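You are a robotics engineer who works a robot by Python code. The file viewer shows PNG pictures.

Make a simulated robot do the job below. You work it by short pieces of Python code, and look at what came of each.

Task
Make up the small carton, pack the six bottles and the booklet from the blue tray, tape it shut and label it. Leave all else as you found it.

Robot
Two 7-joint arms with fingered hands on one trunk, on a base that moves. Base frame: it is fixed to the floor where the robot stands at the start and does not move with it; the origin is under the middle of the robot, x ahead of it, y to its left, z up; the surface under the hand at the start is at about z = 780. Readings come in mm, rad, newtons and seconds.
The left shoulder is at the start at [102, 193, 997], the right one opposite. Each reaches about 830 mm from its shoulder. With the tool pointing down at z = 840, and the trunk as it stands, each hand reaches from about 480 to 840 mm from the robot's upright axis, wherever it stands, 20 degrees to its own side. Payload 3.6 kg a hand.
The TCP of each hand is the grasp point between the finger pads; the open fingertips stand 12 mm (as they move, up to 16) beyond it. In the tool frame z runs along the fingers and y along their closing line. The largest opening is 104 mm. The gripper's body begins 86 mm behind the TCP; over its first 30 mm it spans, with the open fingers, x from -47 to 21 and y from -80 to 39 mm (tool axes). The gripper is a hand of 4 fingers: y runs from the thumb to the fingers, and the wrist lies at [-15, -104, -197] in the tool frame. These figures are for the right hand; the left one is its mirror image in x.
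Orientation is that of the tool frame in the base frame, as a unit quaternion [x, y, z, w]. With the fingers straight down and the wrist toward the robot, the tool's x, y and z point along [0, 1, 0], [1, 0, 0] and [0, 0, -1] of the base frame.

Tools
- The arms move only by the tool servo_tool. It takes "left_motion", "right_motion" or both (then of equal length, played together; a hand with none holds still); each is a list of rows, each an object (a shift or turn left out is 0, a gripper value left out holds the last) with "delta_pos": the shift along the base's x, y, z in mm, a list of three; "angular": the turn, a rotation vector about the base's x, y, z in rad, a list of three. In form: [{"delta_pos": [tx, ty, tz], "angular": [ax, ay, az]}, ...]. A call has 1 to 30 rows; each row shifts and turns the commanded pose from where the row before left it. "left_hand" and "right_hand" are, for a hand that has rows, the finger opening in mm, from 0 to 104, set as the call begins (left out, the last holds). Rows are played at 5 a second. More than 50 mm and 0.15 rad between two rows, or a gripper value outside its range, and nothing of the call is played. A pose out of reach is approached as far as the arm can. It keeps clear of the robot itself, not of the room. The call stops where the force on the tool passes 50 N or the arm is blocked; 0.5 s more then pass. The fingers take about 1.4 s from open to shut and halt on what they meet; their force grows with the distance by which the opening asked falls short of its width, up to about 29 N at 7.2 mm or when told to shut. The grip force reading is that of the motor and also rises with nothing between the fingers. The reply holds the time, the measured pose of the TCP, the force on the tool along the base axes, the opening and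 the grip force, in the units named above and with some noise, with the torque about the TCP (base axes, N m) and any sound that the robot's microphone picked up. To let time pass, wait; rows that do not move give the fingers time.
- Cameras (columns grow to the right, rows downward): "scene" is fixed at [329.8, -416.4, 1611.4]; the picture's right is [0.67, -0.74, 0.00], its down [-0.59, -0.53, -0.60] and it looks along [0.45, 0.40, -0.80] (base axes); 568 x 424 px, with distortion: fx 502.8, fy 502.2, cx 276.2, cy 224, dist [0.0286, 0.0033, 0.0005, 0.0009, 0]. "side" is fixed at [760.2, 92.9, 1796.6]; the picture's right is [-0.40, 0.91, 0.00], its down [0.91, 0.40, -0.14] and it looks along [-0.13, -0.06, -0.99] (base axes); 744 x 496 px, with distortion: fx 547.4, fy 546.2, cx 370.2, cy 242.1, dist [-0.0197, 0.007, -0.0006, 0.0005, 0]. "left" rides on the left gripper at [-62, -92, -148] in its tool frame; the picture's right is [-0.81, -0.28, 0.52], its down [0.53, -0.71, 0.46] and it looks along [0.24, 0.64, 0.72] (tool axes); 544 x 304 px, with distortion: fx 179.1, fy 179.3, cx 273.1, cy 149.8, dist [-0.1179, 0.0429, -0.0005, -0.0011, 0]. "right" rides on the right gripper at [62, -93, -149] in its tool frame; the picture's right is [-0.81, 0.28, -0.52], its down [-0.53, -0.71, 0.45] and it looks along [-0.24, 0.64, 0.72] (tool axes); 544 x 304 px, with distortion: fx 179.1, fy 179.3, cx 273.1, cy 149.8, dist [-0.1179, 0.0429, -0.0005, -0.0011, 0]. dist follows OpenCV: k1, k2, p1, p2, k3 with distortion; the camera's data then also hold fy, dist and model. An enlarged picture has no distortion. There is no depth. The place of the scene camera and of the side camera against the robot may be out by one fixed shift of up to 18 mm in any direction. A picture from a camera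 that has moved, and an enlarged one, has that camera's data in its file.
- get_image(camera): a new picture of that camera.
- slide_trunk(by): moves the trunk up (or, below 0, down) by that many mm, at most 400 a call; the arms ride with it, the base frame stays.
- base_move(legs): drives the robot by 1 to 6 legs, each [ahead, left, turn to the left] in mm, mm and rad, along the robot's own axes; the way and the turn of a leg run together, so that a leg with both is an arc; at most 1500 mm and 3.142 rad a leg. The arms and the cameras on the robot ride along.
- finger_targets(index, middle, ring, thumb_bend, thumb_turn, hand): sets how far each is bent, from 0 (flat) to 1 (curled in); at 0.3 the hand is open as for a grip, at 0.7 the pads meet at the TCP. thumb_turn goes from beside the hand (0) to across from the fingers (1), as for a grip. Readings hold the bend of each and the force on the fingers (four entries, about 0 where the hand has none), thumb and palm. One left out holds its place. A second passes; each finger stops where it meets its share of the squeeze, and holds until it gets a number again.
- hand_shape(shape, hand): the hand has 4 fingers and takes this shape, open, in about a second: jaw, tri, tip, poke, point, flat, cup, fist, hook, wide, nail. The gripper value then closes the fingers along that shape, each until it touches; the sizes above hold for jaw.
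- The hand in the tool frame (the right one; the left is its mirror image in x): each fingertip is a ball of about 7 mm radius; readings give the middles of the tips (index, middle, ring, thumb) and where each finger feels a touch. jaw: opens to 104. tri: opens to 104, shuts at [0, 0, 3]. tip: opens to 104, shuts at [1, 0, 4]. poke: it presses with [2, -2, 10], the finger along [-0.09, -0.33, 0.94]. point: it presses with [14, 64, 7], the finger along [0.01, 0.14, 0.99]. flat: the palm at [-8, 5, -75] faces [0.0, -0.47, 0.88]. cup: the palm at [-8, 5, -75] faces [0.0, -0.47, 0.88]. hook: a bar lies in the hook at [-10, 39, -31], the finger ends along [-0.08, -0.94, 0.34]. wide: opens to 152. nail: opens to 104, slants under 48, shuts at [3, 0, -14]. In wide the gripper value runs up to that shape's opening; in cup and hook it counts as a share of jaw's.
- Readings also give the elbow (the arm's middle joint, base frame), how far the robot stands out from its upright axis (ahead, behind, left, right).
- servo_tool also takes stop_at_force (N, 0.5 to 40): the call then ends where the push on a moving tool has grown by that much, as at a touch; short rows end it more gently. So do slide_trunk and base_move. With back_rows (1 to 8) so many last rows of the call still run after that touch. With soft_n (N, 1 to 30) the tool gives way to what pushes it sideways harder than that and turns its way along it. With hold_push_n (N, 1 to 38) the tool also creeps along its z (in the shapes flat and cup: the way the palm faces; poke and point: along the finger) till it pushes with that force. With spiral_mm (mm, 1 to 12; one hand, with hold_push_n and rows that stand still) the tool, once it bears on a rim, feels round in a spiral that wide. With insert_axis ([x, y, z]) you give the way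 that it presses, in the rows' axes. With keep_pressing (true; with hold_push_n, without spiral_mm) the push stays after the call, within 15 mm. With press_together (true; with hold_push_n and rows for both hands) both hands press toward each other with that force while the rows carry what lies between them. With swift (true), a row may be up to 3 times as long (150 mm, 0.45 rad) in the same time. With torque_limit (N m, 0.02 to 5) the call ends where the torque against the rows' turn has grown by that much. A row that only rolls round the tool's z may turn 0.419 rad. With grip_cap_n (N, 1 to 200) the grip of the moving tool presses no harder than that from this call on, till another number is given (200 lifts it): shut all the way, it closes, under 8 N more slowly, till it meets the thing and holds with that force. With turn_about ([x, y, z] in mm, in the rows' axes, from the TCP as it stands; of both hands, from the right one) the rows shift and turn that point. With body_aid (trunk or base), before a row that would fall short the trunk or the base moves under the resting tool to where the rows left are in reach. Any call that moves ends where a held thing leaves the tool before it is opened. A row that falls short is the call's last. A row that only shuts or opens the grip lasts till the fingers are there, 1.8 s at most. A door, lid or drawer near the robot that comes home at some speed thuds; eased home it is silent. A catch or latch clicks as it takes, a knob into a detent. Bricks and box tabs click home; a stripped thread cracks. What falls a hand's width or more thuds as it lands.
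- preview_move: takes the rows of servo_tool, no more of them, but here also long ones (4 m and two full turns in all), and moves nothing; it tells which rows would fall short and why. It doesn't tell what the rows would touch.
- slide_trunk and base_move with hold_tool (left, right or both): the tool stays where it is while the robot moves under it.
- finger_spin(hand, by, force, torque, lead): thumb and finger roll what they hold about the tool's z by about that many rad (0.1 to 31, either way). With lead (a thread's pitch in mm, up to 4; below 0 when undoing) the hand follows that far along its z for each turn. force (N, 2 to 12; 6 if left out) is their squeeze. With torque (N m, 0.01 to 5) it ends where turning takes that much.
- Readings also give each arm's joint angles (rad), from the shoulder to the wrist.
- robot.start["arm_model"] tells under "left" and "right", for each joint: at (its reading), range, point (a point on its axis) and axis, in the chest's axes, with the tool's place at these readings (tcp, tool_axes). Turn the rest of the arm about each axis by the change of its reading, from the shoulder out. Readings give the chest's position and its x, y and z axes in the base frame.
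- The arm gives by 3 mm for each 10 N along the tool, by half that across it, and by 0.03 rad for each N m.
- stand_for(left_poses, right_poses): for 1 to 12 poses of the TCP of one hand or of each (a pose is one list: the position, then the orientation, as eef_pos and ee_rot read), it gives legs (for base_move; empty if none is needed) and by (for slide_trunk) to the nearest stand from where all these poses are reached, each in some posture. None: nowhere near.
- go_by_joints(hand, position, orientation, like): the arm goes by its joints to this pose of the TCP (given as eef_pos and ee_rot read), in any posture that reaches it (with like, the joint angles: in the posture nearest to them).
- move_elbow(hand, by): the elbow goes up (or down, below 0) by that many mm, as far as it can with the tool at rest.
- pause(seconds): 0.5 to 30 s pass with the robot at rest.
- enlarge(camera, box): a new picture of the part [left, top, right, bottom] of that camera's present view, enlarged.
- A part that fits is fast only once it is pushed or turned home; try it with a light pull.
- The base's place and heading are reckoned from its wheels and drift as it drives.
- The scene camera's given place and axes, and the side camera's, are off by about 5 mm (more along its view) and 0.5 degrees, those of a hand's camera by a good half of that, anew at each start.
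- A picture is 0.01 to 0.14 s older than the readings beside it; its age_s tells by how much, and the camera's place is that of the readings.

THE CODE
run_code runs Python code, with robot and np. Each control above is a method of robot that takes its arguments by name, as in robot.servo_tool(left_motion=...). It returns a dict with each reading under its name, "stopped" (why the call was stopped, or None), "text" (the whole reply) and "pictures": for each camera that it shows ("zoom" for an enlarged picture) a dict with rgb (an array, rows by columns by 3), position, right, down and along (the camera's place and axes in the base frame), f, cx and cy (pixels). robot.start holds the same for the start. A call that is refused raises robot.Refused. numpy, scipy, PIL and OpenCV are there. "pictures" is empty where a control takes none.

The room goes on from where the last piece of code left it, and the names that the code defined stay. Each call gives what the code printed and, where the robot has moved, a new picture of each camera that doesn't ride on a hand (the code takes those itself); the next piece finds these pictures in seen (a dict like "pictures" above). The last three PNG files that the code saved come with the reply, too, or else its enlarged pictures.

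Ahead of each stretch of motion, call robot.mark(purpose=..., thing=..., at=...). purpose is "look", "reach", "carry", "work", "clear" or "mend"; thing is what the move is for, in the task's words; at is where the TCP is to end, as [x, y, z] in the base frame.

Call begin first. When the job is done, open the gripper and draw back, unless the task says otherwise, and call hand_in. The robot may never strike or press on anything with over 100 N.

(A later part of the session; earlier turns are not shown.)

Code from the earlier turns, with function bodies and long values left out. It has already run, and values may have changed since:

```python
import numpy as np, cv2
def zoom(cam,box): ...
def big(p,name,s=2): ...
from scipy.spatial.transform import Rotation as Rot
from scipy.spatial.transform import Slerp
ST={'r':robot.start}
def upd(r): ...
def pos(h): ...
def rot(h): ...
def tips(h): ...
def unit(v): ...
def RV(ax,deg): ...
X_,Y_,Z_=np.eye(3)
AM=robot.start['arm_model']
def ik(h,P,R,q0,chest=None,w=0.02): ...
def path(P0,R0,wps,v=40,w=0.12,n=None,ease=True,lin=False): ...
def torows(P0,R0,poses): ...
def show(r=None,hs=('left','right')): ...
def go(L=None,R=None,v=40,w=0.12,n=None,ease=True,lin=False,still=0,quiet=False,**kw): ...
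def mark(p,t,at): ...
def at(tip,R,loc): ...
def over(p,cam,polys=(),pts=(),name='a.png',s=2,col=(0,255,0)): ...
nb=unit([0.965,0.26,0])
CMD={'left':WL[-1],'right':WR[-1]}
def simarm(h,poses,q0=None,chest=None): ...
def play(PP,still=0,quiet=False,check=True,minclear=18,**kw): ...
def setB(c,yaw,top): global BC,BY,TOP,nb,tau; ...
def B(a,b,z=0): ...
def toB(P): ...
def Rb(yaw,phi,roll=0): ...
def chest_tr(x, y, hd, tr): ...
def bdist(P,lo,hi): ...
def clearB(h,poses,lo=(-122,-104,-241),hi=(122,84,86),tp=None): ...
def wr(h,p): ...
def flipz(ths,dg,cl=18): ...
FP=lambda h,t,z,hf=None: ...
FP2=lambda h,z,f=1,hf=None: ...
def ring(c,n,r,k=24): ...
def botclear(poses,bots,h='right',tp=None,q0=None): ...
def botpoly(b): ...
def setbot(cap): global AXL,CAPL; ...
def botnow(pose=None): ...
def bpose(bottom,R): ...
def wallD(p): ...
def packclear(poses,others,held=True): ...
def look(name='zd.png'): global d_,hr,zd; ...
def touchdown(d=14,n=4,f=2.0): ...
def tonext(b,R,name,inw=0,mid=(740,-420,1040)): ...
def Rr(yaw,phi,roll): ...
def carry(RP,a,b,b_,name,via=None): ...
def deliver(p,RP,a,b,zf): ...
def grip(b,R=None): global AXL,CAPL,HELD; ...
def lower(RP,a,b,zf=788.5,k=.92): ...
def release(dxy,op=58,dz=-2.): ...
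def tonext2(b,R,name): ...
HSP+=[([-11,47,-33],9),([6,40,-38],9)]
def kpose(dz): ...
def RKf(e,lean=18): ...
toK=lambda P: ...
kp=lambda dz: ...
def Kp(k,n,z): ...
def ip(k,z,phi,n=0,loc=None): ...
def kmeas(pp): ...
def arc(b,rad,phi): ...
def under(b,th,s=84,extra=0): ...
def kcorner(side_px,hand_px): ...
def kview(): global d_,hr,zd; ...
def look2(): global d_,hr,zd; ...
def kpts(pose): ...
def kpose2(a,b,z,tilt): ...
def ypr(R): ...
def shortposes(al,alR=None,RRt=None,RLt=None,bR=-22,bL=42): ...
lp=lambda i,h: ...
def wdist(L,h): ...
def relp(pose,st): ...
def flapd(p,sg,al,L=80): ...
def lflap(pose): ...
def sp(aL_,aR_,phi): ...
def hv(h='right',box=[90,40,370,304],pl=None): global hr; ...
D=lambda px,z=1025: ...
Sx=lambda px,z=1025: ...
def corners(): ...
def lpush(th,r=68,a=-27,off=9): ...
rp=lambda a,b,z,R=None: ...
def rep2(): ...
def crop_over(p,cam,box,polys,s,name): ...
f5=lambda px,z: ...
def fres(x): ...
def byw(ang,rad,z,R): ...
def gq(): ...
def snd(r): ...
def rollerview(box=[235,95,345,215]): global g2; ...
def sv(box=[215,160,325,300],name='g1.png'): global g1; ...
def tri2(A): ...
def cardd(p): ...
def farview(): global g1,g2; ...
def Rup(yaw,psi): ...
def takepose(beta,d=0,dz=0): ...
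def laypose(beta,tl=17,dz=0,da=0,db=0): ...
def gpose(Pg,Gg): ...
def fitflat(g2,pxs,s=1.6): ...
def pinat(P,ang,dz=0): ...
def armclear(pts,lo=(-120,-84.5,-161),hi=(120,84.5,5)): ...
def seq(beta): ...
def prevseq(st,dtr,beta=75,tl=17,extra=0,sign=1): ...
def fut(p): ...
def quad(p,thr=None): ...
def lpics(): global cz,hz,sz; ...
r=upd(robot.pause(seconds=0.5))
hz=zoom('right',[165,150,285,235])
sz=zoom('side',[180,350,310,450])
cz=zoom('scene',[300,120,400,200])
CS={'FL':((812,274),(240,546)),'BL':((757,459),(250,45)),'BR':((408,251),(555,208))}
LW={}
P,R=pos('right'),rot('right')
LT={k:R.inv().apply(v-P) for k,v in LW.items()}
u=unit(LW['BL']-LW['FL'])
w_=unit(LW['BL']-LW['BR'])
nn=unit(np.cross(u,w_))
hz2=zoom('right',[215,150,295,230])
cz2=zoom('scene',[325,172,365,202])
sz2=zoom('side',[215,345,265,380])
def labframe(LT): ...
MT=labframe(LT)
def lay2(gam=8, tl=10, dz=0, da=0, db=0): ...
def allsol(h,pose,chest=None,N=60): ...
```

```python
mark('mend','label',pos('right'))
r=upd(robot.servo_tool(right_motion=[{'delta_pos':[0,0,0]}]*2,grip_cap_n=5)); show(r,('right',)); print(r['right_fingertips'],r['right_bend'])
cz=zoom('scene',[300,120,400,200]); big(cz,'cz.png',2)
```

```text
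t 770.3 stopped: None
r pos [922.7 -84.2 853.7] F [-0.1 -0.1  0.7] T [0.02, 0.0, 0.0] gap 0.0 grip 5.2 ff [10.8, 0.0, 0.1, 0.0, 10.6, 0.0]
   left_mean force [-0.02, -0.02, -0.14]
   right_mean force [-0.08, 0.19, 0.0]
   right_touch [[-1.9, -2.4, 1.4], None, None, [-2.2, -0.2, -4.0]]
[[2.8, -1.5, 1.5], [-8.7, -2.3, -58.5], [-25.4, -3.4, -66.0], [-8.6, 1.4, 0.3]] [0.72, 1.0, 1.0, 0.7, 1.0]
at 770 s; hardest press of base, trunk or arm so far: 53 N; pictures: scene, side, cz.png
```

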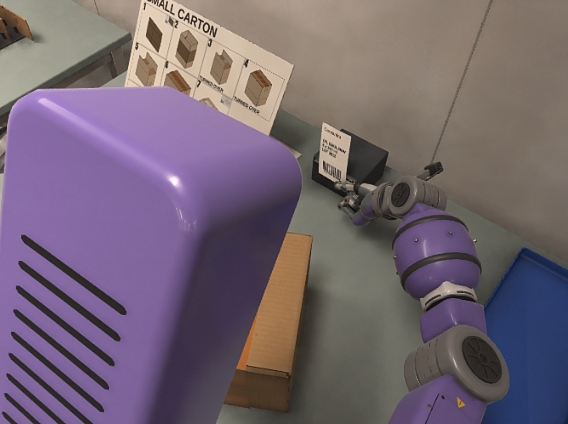

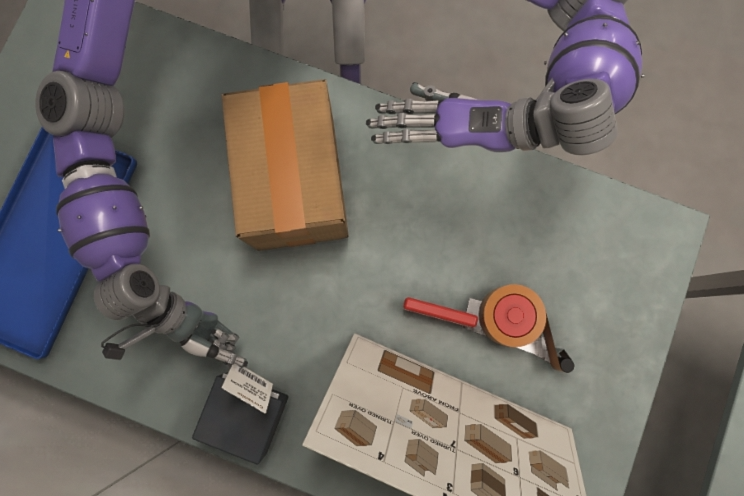

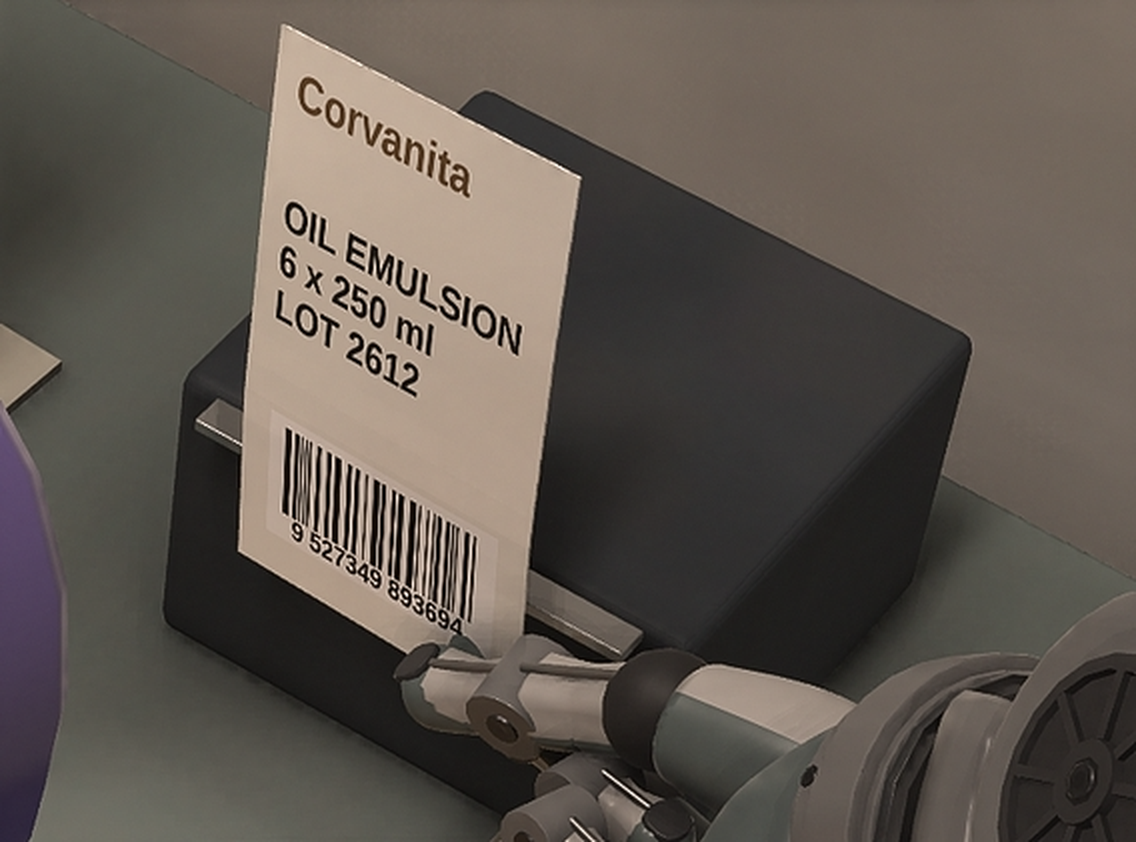

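```python
czA=cz
r=upd(robot.pause(seconds=1.5)); show(r,('right',)); print(r['right_fingertips'],r['right_bend'])
cz=zoom('scene',[300,120,400,200]); big(cz,'cz.png',2)
sz=zoom('side',[180,350,310,450]); big(sz,'sz.png',1.6)
```

```text
t 771.8 stopped: None
r pos [922.7 -84.2 853.7] F [ 0.1  0.2 -0.8] T [0.0, 0.0, 0.05] gap 0.0 grip 4.7 ff [10.2, 0.0, 0.0, 0.0, 10.3, 0.0]
   left_mean force [-0.07, 0.01, 0.07]
   right_mean force [0.03, 0.06, -0.13]
   right_touch [[-2.3, -0.7, -0.2], None, None, [-1.7, -0.1, -2.3]]
[[2.8, -1.5, 1.5], [-9.4, -2.5, -57.0], [-25.3, -5.7, -64.0], [-8.6, 1.4, 0.3]] [0.72, 1.0, 1.0, 0.7, 1.0]
at 772 s; hardest press of base, trunk or arm so far: 53 N; pictures: scene, side, cz.png, sz.png
```

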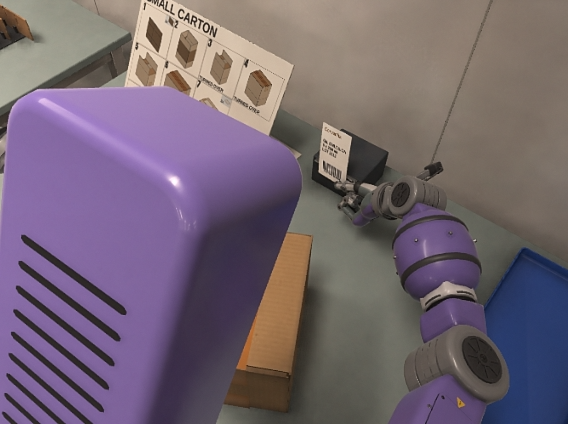

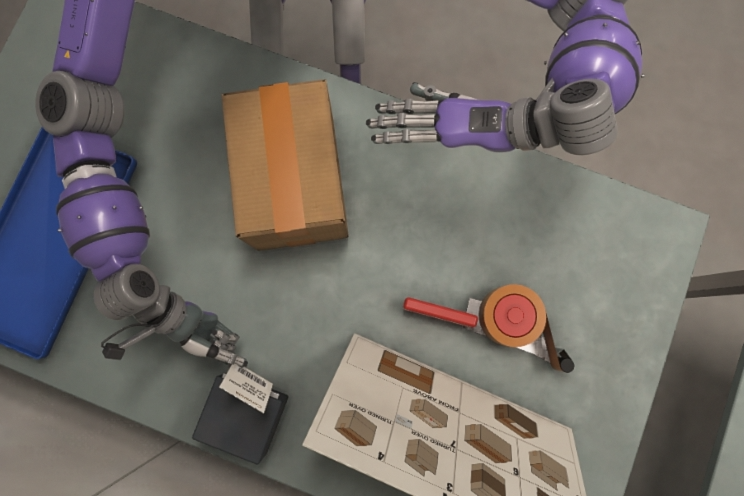

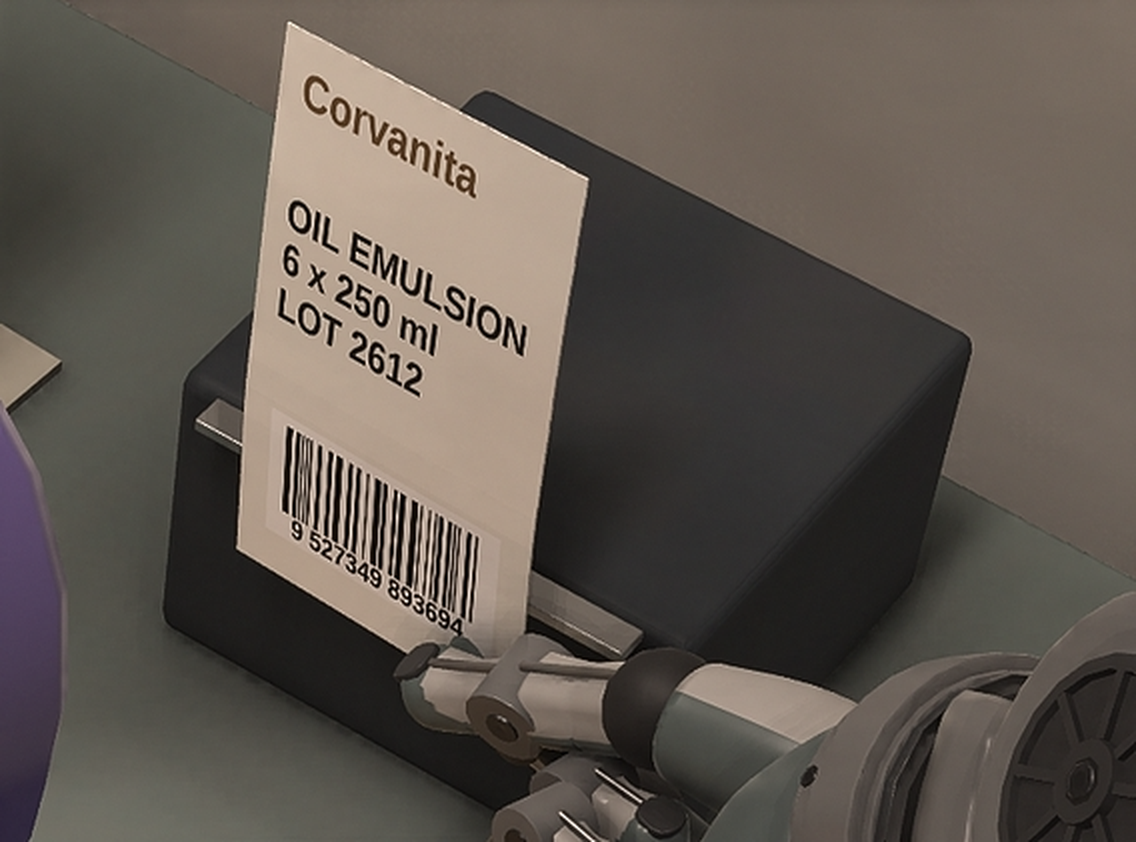

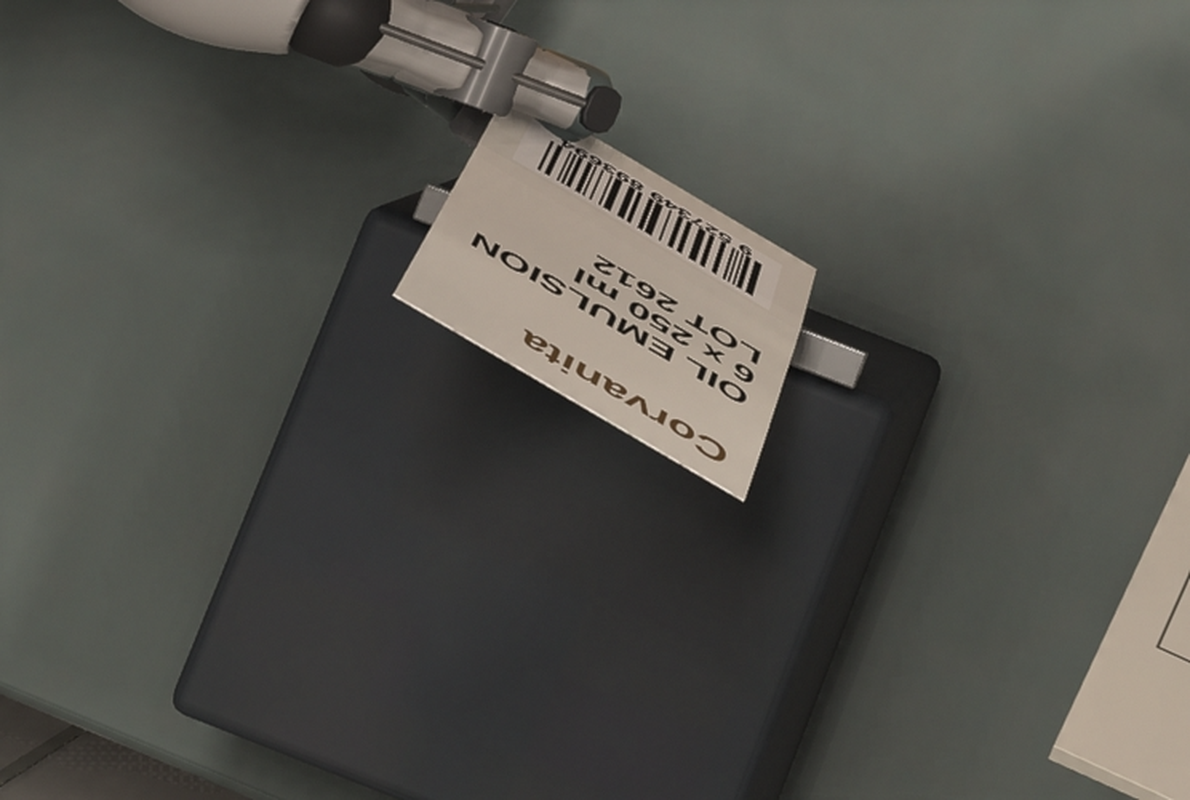

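```python
CS={'FL':((816,269),(237,547)),'BL':((745,500),(289,21)),'BR':((393,295),(588,178))}
LW={}
for k,(s_,c_) in CS.items():
    X,e=tri2([(sz,'side',1.6,s_),(cz,'scene',2,c_)]); LW[k]=X; print(k,X.round(1),e)
LW['FR']=LW['FL']+LW['BR']-LW['BL']; print(LW['FR'].round(1),np.linalg.norm(LW['BL']-LW['BR']),np.linalg.norm(LW['BL']-LW['FL']))
P,R=pos('right'),rot('right')
LT={k:R.inv().apply(v-P) for k,v in LW.items()}; print({k:v.round(1) for k,v in LT.items()}); MT=labframe(LT); print(MT.round(3))
b=ST['r']['robot x, y, heading']; stn=(b[0],b[1],np.degrees(b[2]))
for tr in(110,200,260,300):
    ch=chest_tr(*stn,tr)
    for gam,tl in((0,17),(8,10),(15,3),(0,25)):
        ps=lay2(gam,tl); best=None
        for q1 in np.linspace(0.8,2.9,8):
            q,e,a,pts=ik('right',*ps,[q1,0.9,-(q1-0.6),1.6,2.6,-1.3,2.8],ch,w=0.004)
            m=min(2.862-q[4],3.002-q[6])
            if best is None or (e+3*a<2 and m>best[0]) or (best[1]>2 and e+3*a<best[1]): best=(m,e+3*a,q,pts)
        print(tr,gam,tl,'margin',round(best[0],2),'err',round(best[1],1),best[2].round(2),best[3][3].round(0),'d',round(np.linalg.norm(best[3][1]-wr('right',ps))))
```

```text
FL [926.5 -21.9 839.6] [np.float64(0.5), np.float64(0.5)]
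BL [951.   -4.2 948.2] [np.float64(0.0), np.float64(0.0)]
BR [941.  -77.8 962.1] [np.float64(0.1), np.float64(0.1)]
[916.4 -95.4 853.5] 75.53676334793613 112.75331775331048
{'FL': array([-9.3,  4.9, 63.1]), 'BL': array([  10.9, -105.9,   69.2]), 'BR': array([  16.4, -108.7,   -6. ]), 'FR': array([ -3.8,   2. , -12.1])}
[[ 0.2 -0.1 -1. ]
 [-1.   0.  -0.2]
 [ 0.1  1.  -0.1]]
110 0 17 margin 0.0 err 0.0 [ 2.4  0.9 -2.   1.8  2.9 -1.4  3. ] [ 637. -595. 1136.] d 415
110 8 10 margin -0.0 err 16.8 [ 2.1  0.9 -1.8  1.8  2.9 -1.5  3. ] [ 636. -602. 1091.] d 427
110 15 3 margin -0.0 err 34.0 [ 1.9  0.9 -1.5  1.7  2.9 -1.5  3. ] [ 631. -603. 1047.] d 440
110 0 25 margin -0.0 err 12.8 [ 2.5  0.8 -2.1  1.8  2.9 -1.4  3. ] [ 635. -580. 1178.] d 409
200 0 17 margin 0.09 err 0.0 [ 2.   0.8 -1.9  1.7  2.7 -1.4  2.9] [ 629. -582. 1163.] d 448
200 8 10 margin 0.07 err 0.0 [ 1.9  0.8 -1.8  1.6  2.8 -1.5  2.9] [ 625. -583. 1132.] d 465
200 15 3 margin 0.03 err 0.0 [ 1.7  0.8 -1.6  1.5  2.8 -1.6  3. ] [ 618. -579. 1099.] d 483
200 0 25 margin 0.01 err 0.0 [ 2.2  0.8 -2.   1.7  2.7 -1.3  3. ] [ 634. -569. 1204.] d 437
260 0 17 margin 0.17 err 0.0 [ 1.8  0.7 -1.8  1.5  2.6 -1.4  2.8] [ 618. -569. 1180.] d 479
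260 8 10 margin 0.14 err 0.0 [ 1.6  0.7 -1.7  1.4  2.7 -1.6  2.9] [ 610. -566. 1150.] d 498
260 15 3 margin 0.11 err 0.0 [ 1.5  0.7 -1.6  1.3  2.7 -1.7  2.9] [ 602. -557. 1121.] d 518
260 0 25 margin 0.08 err 0.0 [ 2.   0.7 -2.   1.6  2.6 -1.3  2.9] [ 626. -558. 1220.] d 464
300 0 17 margin 0.22 err 0.0 [ 1.6  0.7 -1.8  1.4  2.5 -1.5  2.8] [ 607. -557. 1190.] d 502
300 8 10 margin 0.2 err 0.0 [ 1.5  0.7 -1.6  1.2  2.6 -1.6  2.8] [ 598. -551. 1162.] d 522
300 15 3 margin 0.18 err 0.0 [ 1.4  0.6 -1.5  1.1  2.7 -1.8  2.8] [ 588. -537. 1136.] d 543
300 0 25 margin 0.12 err 0.0 [ 1.8  0.7 -1.9  1.5  2.6 -1.4  2.9] [ 618. -549. 1229.] d 485
at 772 s; hardest press of base, trunk or arm so far: 53 N; pictures: none, as the robot has not moved
```

```python
CMD.clear()
P,R=pos('right'),rot('right')
hov=lay2(-16,15,dz=72)
slp=Slerp([0,1],Rot.concatenate([R,hov[1]])); print(np.degrees((hov[1]*R.inv()).magnitude()),toB(hov[0]).round(0))
wps=[(P+[-25,-10,40],slp(0.05)),(np.array([800,-165,985.]),slp(0.4)),(hov[0]+25*tau+np.array([25,0,12]),slp(0.85)),hov]
pp=path(P,R,wps,v=28,w=0.08); print(len(pp))
tpR=np.array(ST['r']['right_fingertips'])
BLO,BHI=(-120,-84.5,-161),(120,84.5,5)
def hclear(p_,h='right'):
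    sx=1 if h=='right' else -1
    return min(bdist(p_[0]+p_[1].apply(np.array(x,float)*[sx,1,1]),BLO,BHI)-rr for x,rr in HSP)
print(clearB('right',pp,BLO,BHI,tpR)); print([round(hclear(p_)) for p_ in pp])
print([round(min(bdist(p_[0]+p_[1].apply(v),BLO,BHI) for v in LT.values())) for p_ in pp])
o=simarm('right',pp); print([x[0].round(1).tolist() for x in o[::3]],o[-1][0].round(2),max(x[2] for x in o),np.min([armclear(x[1]) for x in o],0))
for extra in([],[lay2(-10,15,dz=20)],[lay2(-10,15,dz=20),lay2(-5,16,dz=8)],[lay2(-10,15,dz=20),lay2(-5,16,dz=8),lay2(0,17)]):
    print(len(extra),robot.preview_move(right_motion=torows(P,R,pp+extra))['text'].split('\n')[0][:400])
```

```text
65.21743212196166 [-48. -74.  60.]
17
[115, 106, 95, 86, 71, 58, 50, 48, 47, 46, 45, 44, 44, 44, 43, 38, 35]
[118, 107, 95, 84, 74, 62, 45, 36, 38, 35, 35, 35, 36, 37, 37, 32, 29]
[187, 171, 153, 135, 117, 101, 88, 69, 46, 35, 40, 44, 48, 51, 50, 45, 42]
[[1.8, 0.4, -1.1, 0.9, 1.6, -1.0, 2.5], [1.8, 0.5, -1.1, 1.2, 1.7, -1.2, 2.7], [1.9, 0.6, -1.1, 1.3, 1.8, -1.4, 2.8], [1.9, 0.7, -1.0, 1.5, 2.0, -1.6, 3.0], [2.2, 0.9, -1.5, 1.7, 2.5, -1.4, 3.0], [2.3, 0.9, -1.7, 1.9, 2.7, -1.4, 3.0]] [ 2.2  0.9 -1.7  1.9  2.7 -1.4  3. ] 0.17750470237752444 [114 159]
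0 every row is in reach
1 every row is in reach
2 every row is in reach
3 every row is in reach
at 772 s; hardest press of base, trunk or arm so far: 53 N; pictures: scene, side
```

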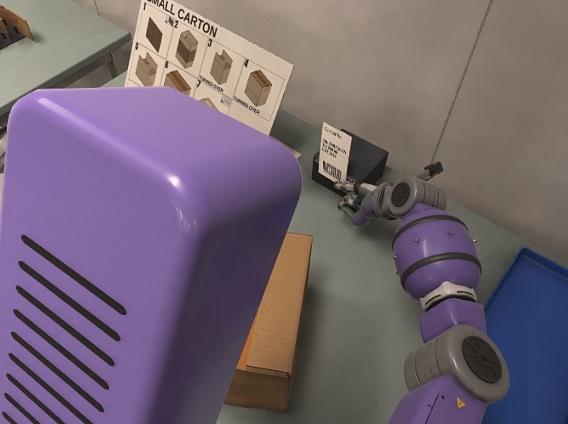

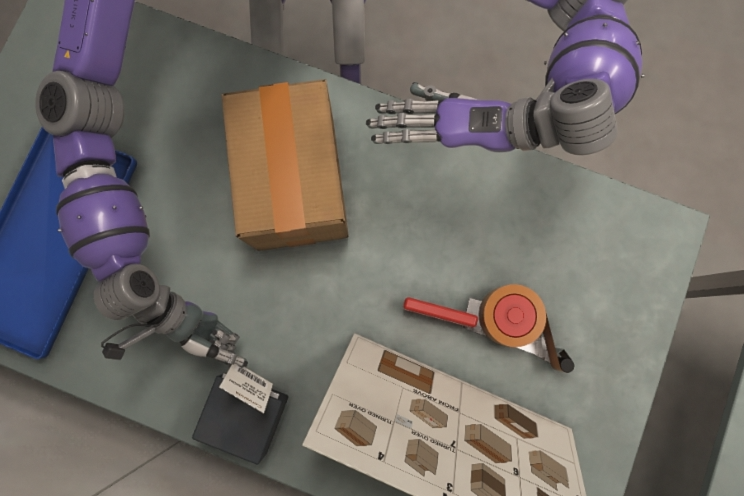

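```python
mark('carry','label',hov[0])
r=play({'right':pp},still=2); print(r['right_fingertips'],r['right_joint angles'],r['right_elbow'],r['chest position']); snd(r)
def Lpts(): return {k:pos('right')+rot('right').apply(v) for k,v in LT.items()}
TGT=[B(a_,b_,5) for a_,b_ in((-56.5,-80),(-56.5,-4),(56.5,-4),(56.5,-80),(-56.5,-80))]
def lp2(model=True):
    global hz,sz,cz
    L_=Lpts(); pl=[TGT]+([[L_[k] for k in('FR','FL','BL','BR','FR')]] if model else [])
    hz=zoom('right',[150,130,420,304]); over(hz,'right',pl,[],'hz.png',2)
    sz=zoom('side',[175,95,345,225]); over(sz,'side',pl,[],'sz.png',1.6)
    cz=zoom('scene',[230,215,370,335]); over(cz,'scene',pl,[],'cz.png',1.8)
lp2()
```

```text
t 775.6 stopped: None
r pos [ 581.2 -235.7 1001.2] F [ 0.1 -0.3 -0.2] T [0.02, 0.02, -0.03] gap 0.0 grip 4.8 ff [9.7, 0.0, 0.1, 0.0, 9.6, 0.0]
   left_mean force [-0.06, 0.36, -0.01]
   right_mean force [-0.26, -0.43, 0.01]
   right_touch [[-2.0, -0.8, -1.3], None, None, [-1.7, -0.4, -3.6]]
[[2.8, -1.5, 1.5], [-9.4, -2.5, -57.0], [-25.3, -5.7, -64.0], [-8.6, 1.4, 0.3]] [2.204, 0.946, -1.621, 1.873, 2.649, -1.45, 3.011] [633.6, -613.2, 1120.3] [268.4, -294.4, 1117.2]
at 776 s; hardest press of base, trunk or arm so far: 53 N; pictures: scene, side, hz.png, sz.png, cz.png
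```

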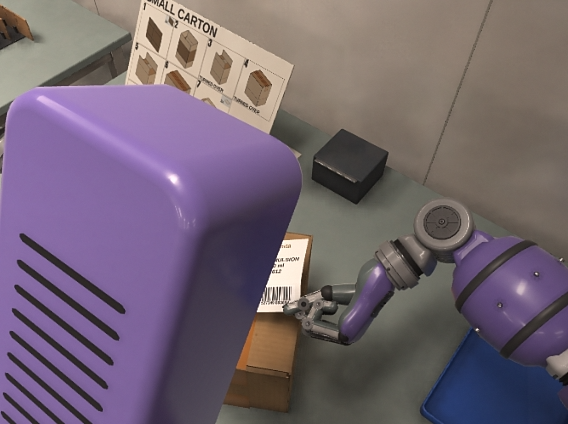

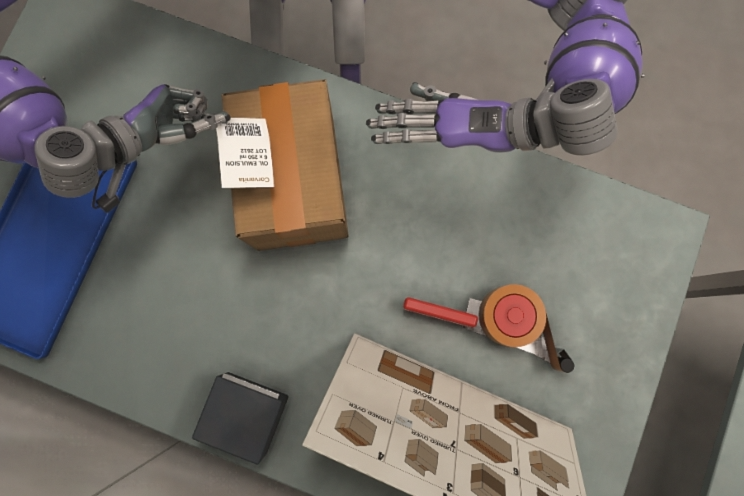

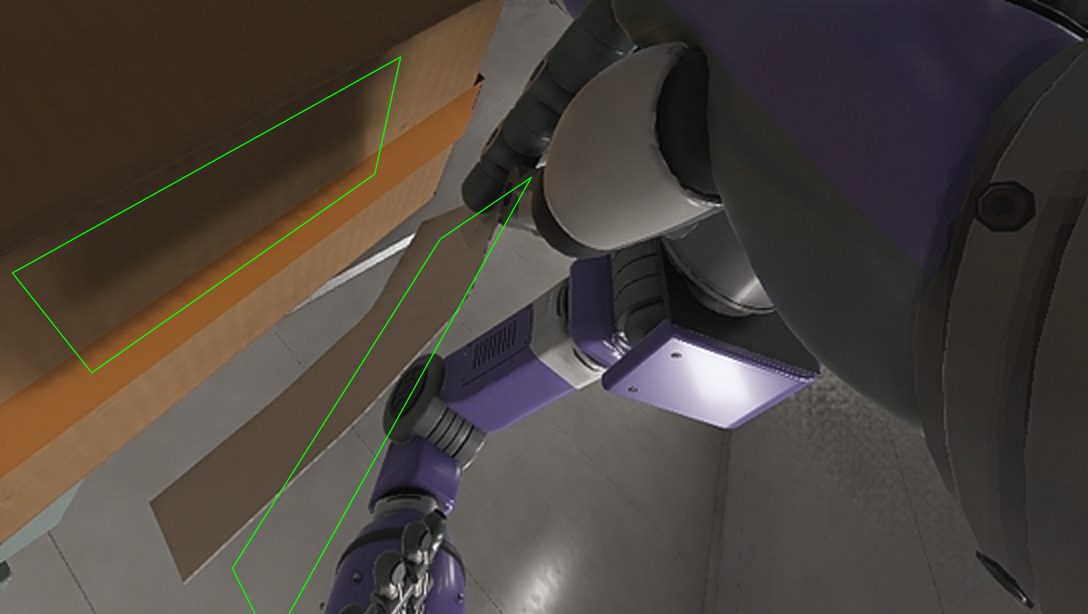

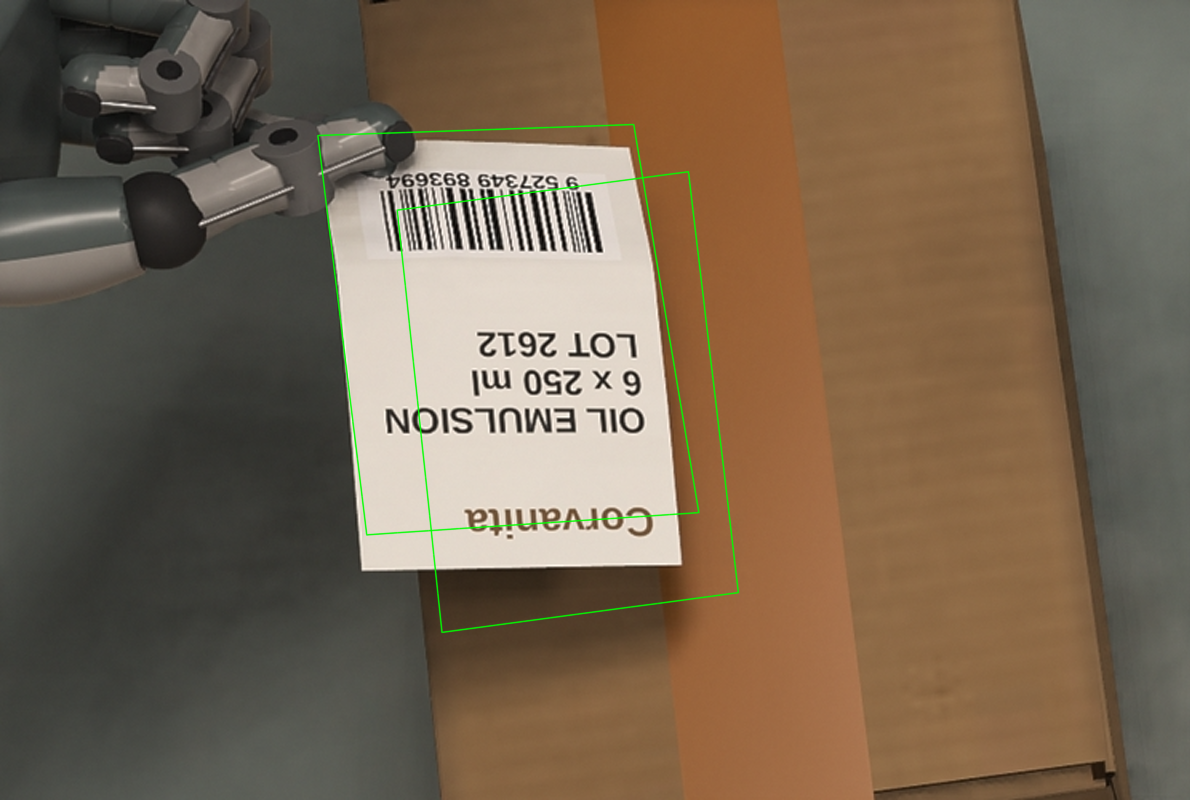

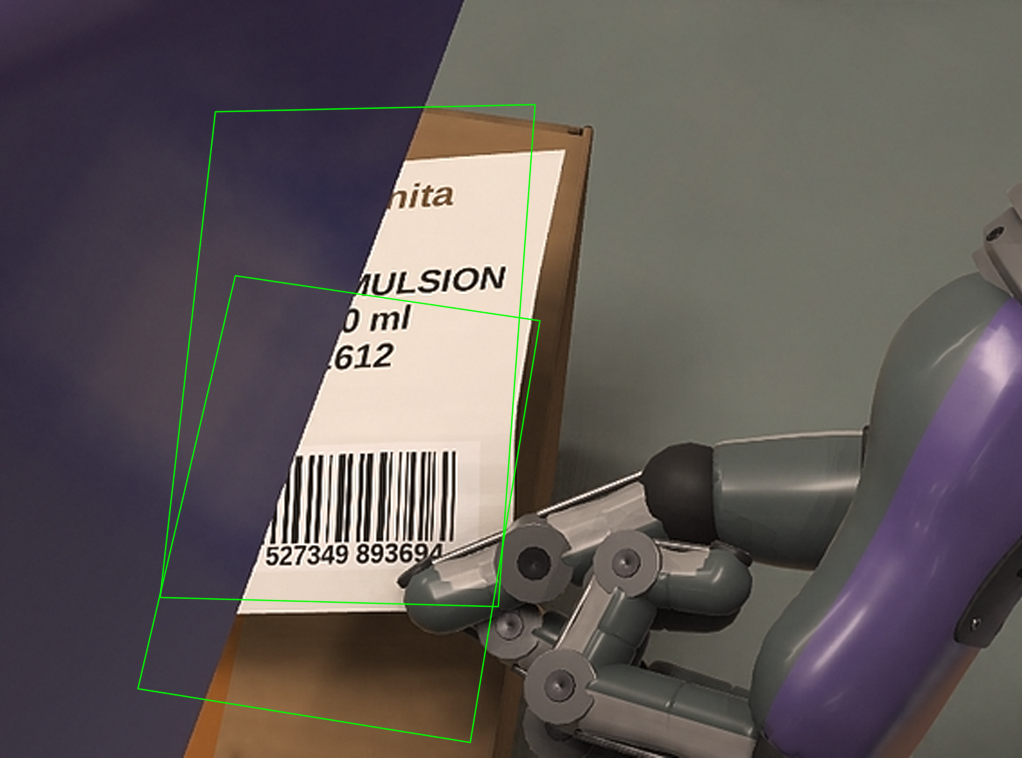

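```python
OB={'FL':[(sz,'side',1.6,(629,148)),(hz,'right',2,(421,223))],
 'H1L':[(sz,'side',1.6,(652,262)),(hz,'right',2,(371,311))],
 'BL':[(sz,'side',1.6,(682,565)),(hz,'right',2,(150,504))],
 'BR':[(sz,'side',1.6,(361,571)),(hz,'right',2,(184,582)),(cz,'scene',1.8,(566,150))],
 'H1R':[(sz,'side',1.6,(336,268)),(hz,'right',2,(463,309)),(cz,'scene',1.8,(514,428))]}
LW={}
for k,v in OB.items():
    X,e=tri2(v); LW[k]=X; print(k,toB(X).round(1),[float(a) for a in e])
print(np.linalg.norm(LW['BL']-LW['BR']),np.linalg.norm(LW['FL']-LW['H1L']),np.linalg.norm(LW['BL']-LW['H1L']),np.linalg.norm(LW['BR']-LW['H1R']),np.linalg.norm(LW['H1L']-LW['H1R']))
print([toB(t).round(1) for t in tips('right')],toB(pos('right')).round(1))
bx=zoom('side',[205,70,365,260]); 
rect=[B(a_,b_,5) for a_,b_ in((-120,-84.5),(-120,84.5),(120,84.5),(120,-84.5),(-120,-84.5))]
over(bx,'side',[rect,[B(-120,0,5),B(120,0,5)]],[],'bx.png',1.8); print(bx['rgb'].shape)
bx2=zoom('side',[170,65,420,255]); over(bx2,'side',[rect,[B(-120,0,5),B(120,0,5)]],[],'bx.png',2)
hb=zoom('right',[60,90,330,300]); over(hb,'right',[rect,[B(-120,0,5),B(120,0,5)]],[],'hb.png',2)
```

```text
FL [-51.6 -13.7  37.7] [0.1, 0.1]
H1L [-16.6  -9.5  50. ] [0.4, 0.4]
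BL [ 60.3 -11.   49.5] [0.9, 0.9]
BR [ 58.3 -82.   76.9] [0.7, 1.4, 1.3]
H1R [-14.8 -79.9  77.8] [0.8, 3.1, 2.7]
76.12467015132104 37.346979036432295 76.913052578606 73.17775254294096 75.72548075319558
[array([-46.8, -72.4,  58. ]), array([ -54.9, -124.2,   86.6]), array([ -59.4, -125.9,  103.6]), array([-54.5, -70.3,  66.8])] [-49.5 -73.1  60.2]
(500, 744, 3)
at 776 s; hardest press of base, trunk or arm so far: 53 N; pictures: bx.png, hb.png
```

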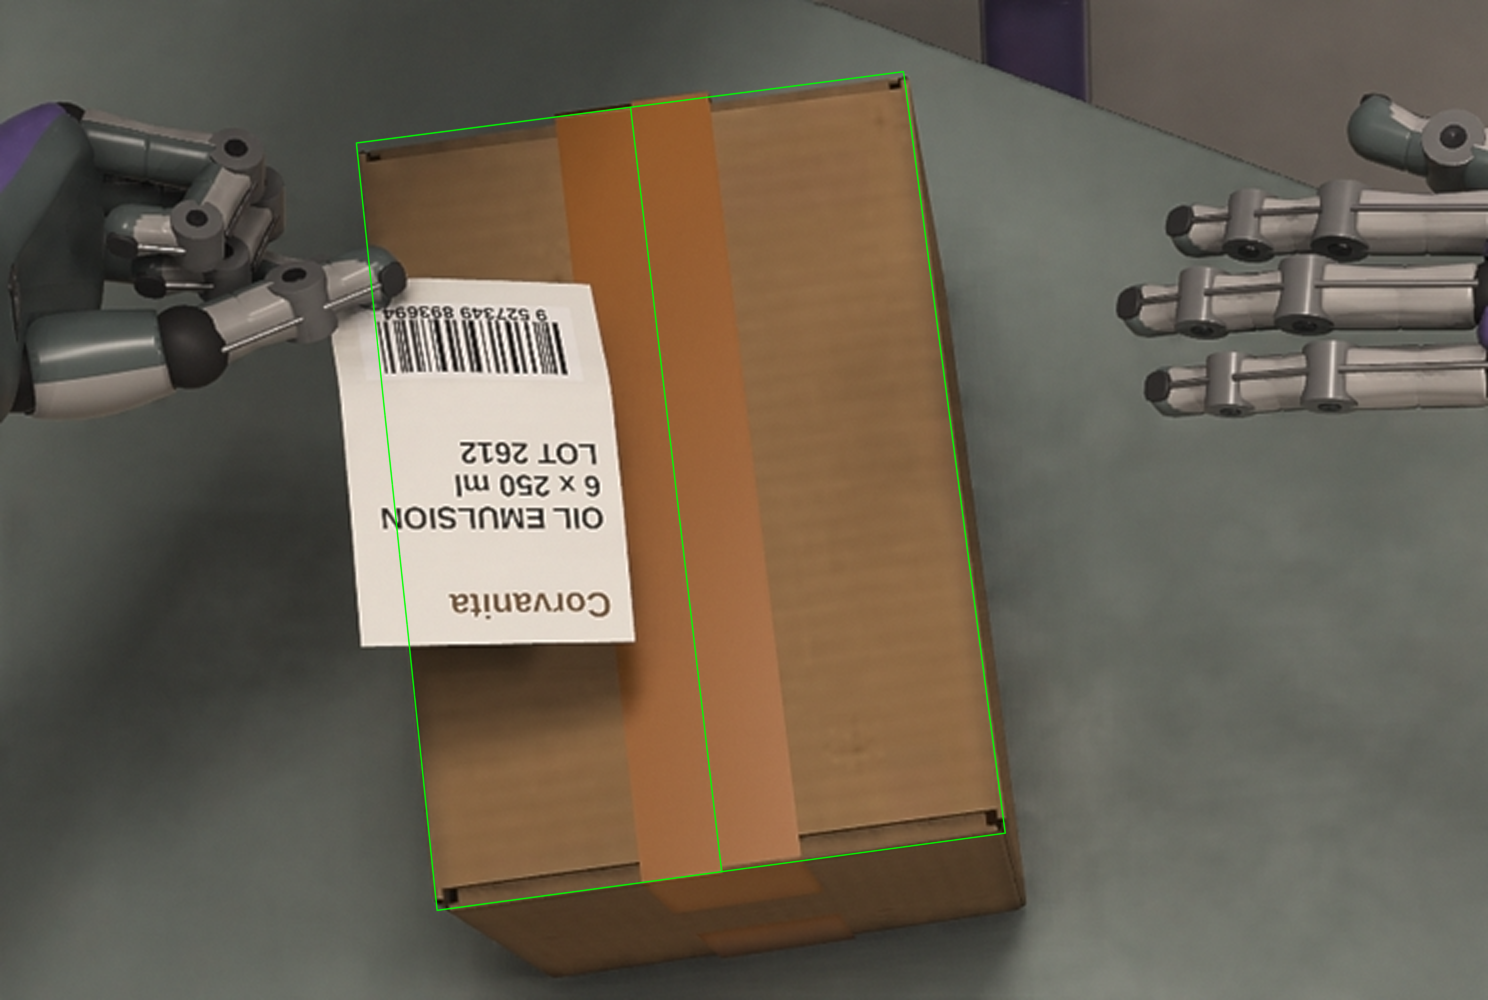

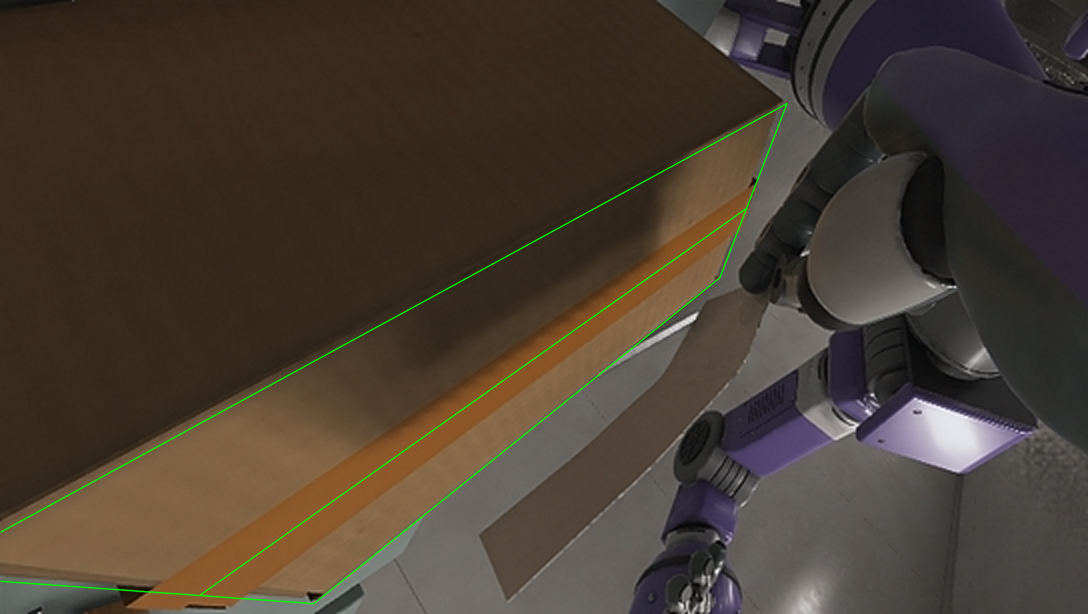

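```python
P,R=pos('right'),rot('right'); CMD.clear()
w_=unit(LW['BL']-LW['BR']+LW['H1L']-LW['H1R']); u1=unit(LW['H1L']-LW['FL']); print('u.w',u1@w_); u2=unit(LW['BL']-LW['H1L']); print(u2@w_)
w_=unit(w_-0.5*(u2@w_)*u2); u1=unit(u1-(u1@w_)*w_)
M1=R.inv().as_matrix()@np.c_[u1,w_,np.cross(u1,w_)]; H1t=R.inv().apply(LW['H1L']-P)
def lay3(al=7,tl=18,dz=0,da=0,db=0):
    Rl=RV(tau,-tl)*RV(nb,-al)*RV(Z_,BY); R_=Rl*Rot.from_matrix(M1).inv()
    hz_=37.6*np.sin(np.radians(al))*np.cos(np.radians(tl))
    return at(B(56.6-75.4+da,-3.5+hz_*np.tan(np.radians(tl))+db,5.3+hz_+dz),R_,H1t)
for al in(10,7,4):
    ps=lay3(al); pp=path(P,R,[lay3(al+3,19,dz=18),ps],v=12,w=0.05)
    o=simarm('right',pp)
    print(al,toB(ps[0]).round(1),[toB(ps[0]+ps[1].apply(t)).round(0) for t in tpR[[0,3]]],round(hclear(ps),1),'DIP',toB(ps[0]+ps[1].apply([4,16,-16])).round(0),o[-1][0].round(2),round(o[-1][2],1),robot.preview_move(right_motion=torows(P,R,pp))['text'].split('\n')[0][:200])
tpL=np.array(ST['r']['left_fingertips']); print(tpL)
def pin(a_,b_,z_,yaw=-112,phi=18,roll=0): return at(B(a_,b_,z_),Rb(yaw,phi,roll),tpL[1])
for yaw,phi in((-112,18),(-112,30),(-108,24)):
    ps=pin(26,-13,15,yaw,phi); print(yaw,phi,[toB(ps[0]+ps[1].apply(t)).round(1) for t in tpL],toB(ps[0]).round(0),wr('left',ps).round(0),clearB('left',[ps],BLO,BHI,tpL),'cam',toB(ps[0]+ps[1].apply([-62,-92,-148])).round(0))
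print([toB(t).round(0) for t in tips('left')])
```

```text
u.w -0.01290590552950895
-0.014475823409277961
10 [-53.1 -64.   23.8] [array([-51., -63.,  21.]), array([-57., -61.,  31.])] -3.5 DIP [-68. -81.  20.] [ 2.1  0.9 -1.7  1.8  2.7 -1.4  3. ] 0.0 every row is in reach
7 [-53.4 -64.1  23.7] [array([-51., -63.,  21.]), array([-57., -61.,  31.])] -2.4 DIP [-69. -80.  20.] [ 2.2  0.9 -1.8  1.8  2.8 -1.4  3. ] 0.0 every row is in reach
4 [-53.7 -64.1  23.6] [array([-52., -63.,  21.]), array([-56., -61.,  31.])] -1.2 DIP [-70. -80.  21.] [ 2.2  0.9 -1.9  1.8  2.8 -1.4  3. ] 0.0 every row is in reach
[[-12.3  96.5 -24.9]
 [ 10.9 106.2 -19.6]
 [ 33.1  97.7 -23.7]
 [-41.4  55.2 -46.1]]
-112 18 [array([ 8.6,  5.8, 17. ]), array([ 26., -13.,  15.]), array([ 50.1, -12.6,  16.3]), array([-1.3, 59.2, 24.4])] [ 51.  79. -36.] [ 575.  107. 1060.] [-11] cam [ 44. 226.  76.]
-112 30 [array([ 8.6,  5.9, 14.7]), array([ 26., -13.,  15.]), array([ 50.1, -12.6,  14.3]), array([-1. , 59.8, 12.4])] [ 47.  67. -55.] [ 572.  123. 1005.] [-23] cam [ 47. 233.  27.]
-108 24 [array([ 7.3,  4.6, 15.9]), array([ 26., -13.,  15.]), array([ 50. , -10.9,  15.3]), array([-6. , 57.7, 18.5])] [ 43.  75. -46.] [ 555.  113. 1033.] [-17] cam [ 29. 231.  52.]
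[array([-13., 158., 120.]), array([  7., 142., 118.]), array([ 31., 146., 119.]), array([-30., 209., 128.])]
at 776 s; hardest press of base, trunk or arm so far: 53 N; pictures: scene, side
```

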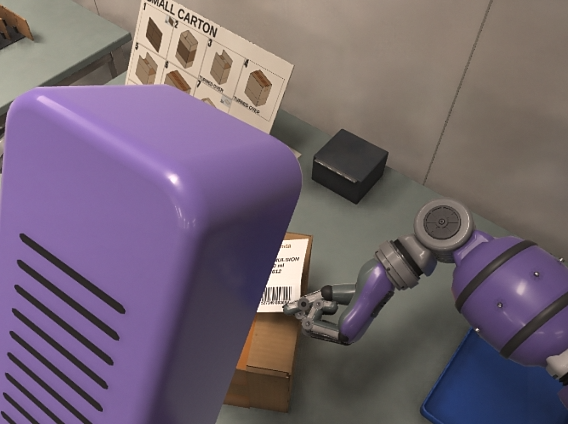

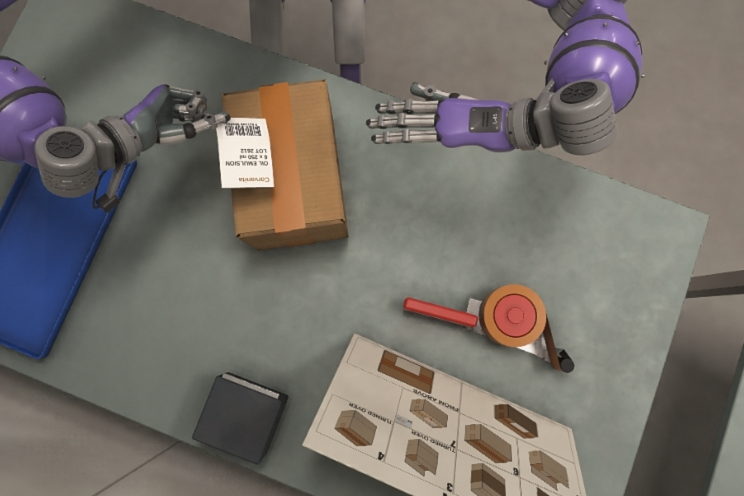

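```python
ps=lay3(5,18,dz=1)
mark('carry','label',ps[0])
r=go(R=[lay3(9,19,dz=17),ps],L=[pin(22,55,70),pin(26,14,34)],v=20,w=0.05,n=10,still=2)
print(r['right_fingertips'],r['right_joint angles'],r['left_joint angles'],r['left_elbow'],(toB(pos('right'))-toB(ps[0])).round(1),np.degrees((rot('right')*ps[1].inv()).as_rotvec()).round(1)); snd(r)
lp2(False)
```

```text
t 778.1 stopped: None
l pos [572.4 -30.1 923.4] F [ 0.4 -0.4  0.3] T [-0.04, 0.06, 0.01] gap 0.0 grip 0.0 ff [0.0, 0.0, 0.0, 0.1, 0.1, 0.0]
r pos [ 576.6 -229.6  967.7] F [-0.2 -0.2  0.3] T [0.0, 0.0, -0.03] gap 0.0 grip 4.8 ff [9.6, 0.0, 0.1, 0.0, 9.5, 0.0]
   left_mean force [-0.27, 0.06, -0.53]
   right_mean force [-0.09, 0.14, 0.18]
   right_touch [[-2.4, -1.5, -0.6], None, None, [-2.0, -0.1, -2.9]]
   right off by [3.6 0.6 2.1] 0.3 deg
[[2.8, -1.5, 1.5], [-9.4, -2.5, -57.0], [-25.3, -5.7, -64.0], [-8.6, 1.4, 0.3]] [2.159, 0.918, -1.772, 1.817, 2.8, -1.401, 3.009] [1.302, 0.799, -0.469, 1.791, 1.953, -1.583, -0.981] [301.5, 154.1, 955.7] [ 3.4 -1.4  2.1] [ 0.   0.1 -0.3]
at 778 s; hardest press of base, trunk or arm so far: 53 N; pictures: scene, side, hz.png, sz.png, cz.png
```

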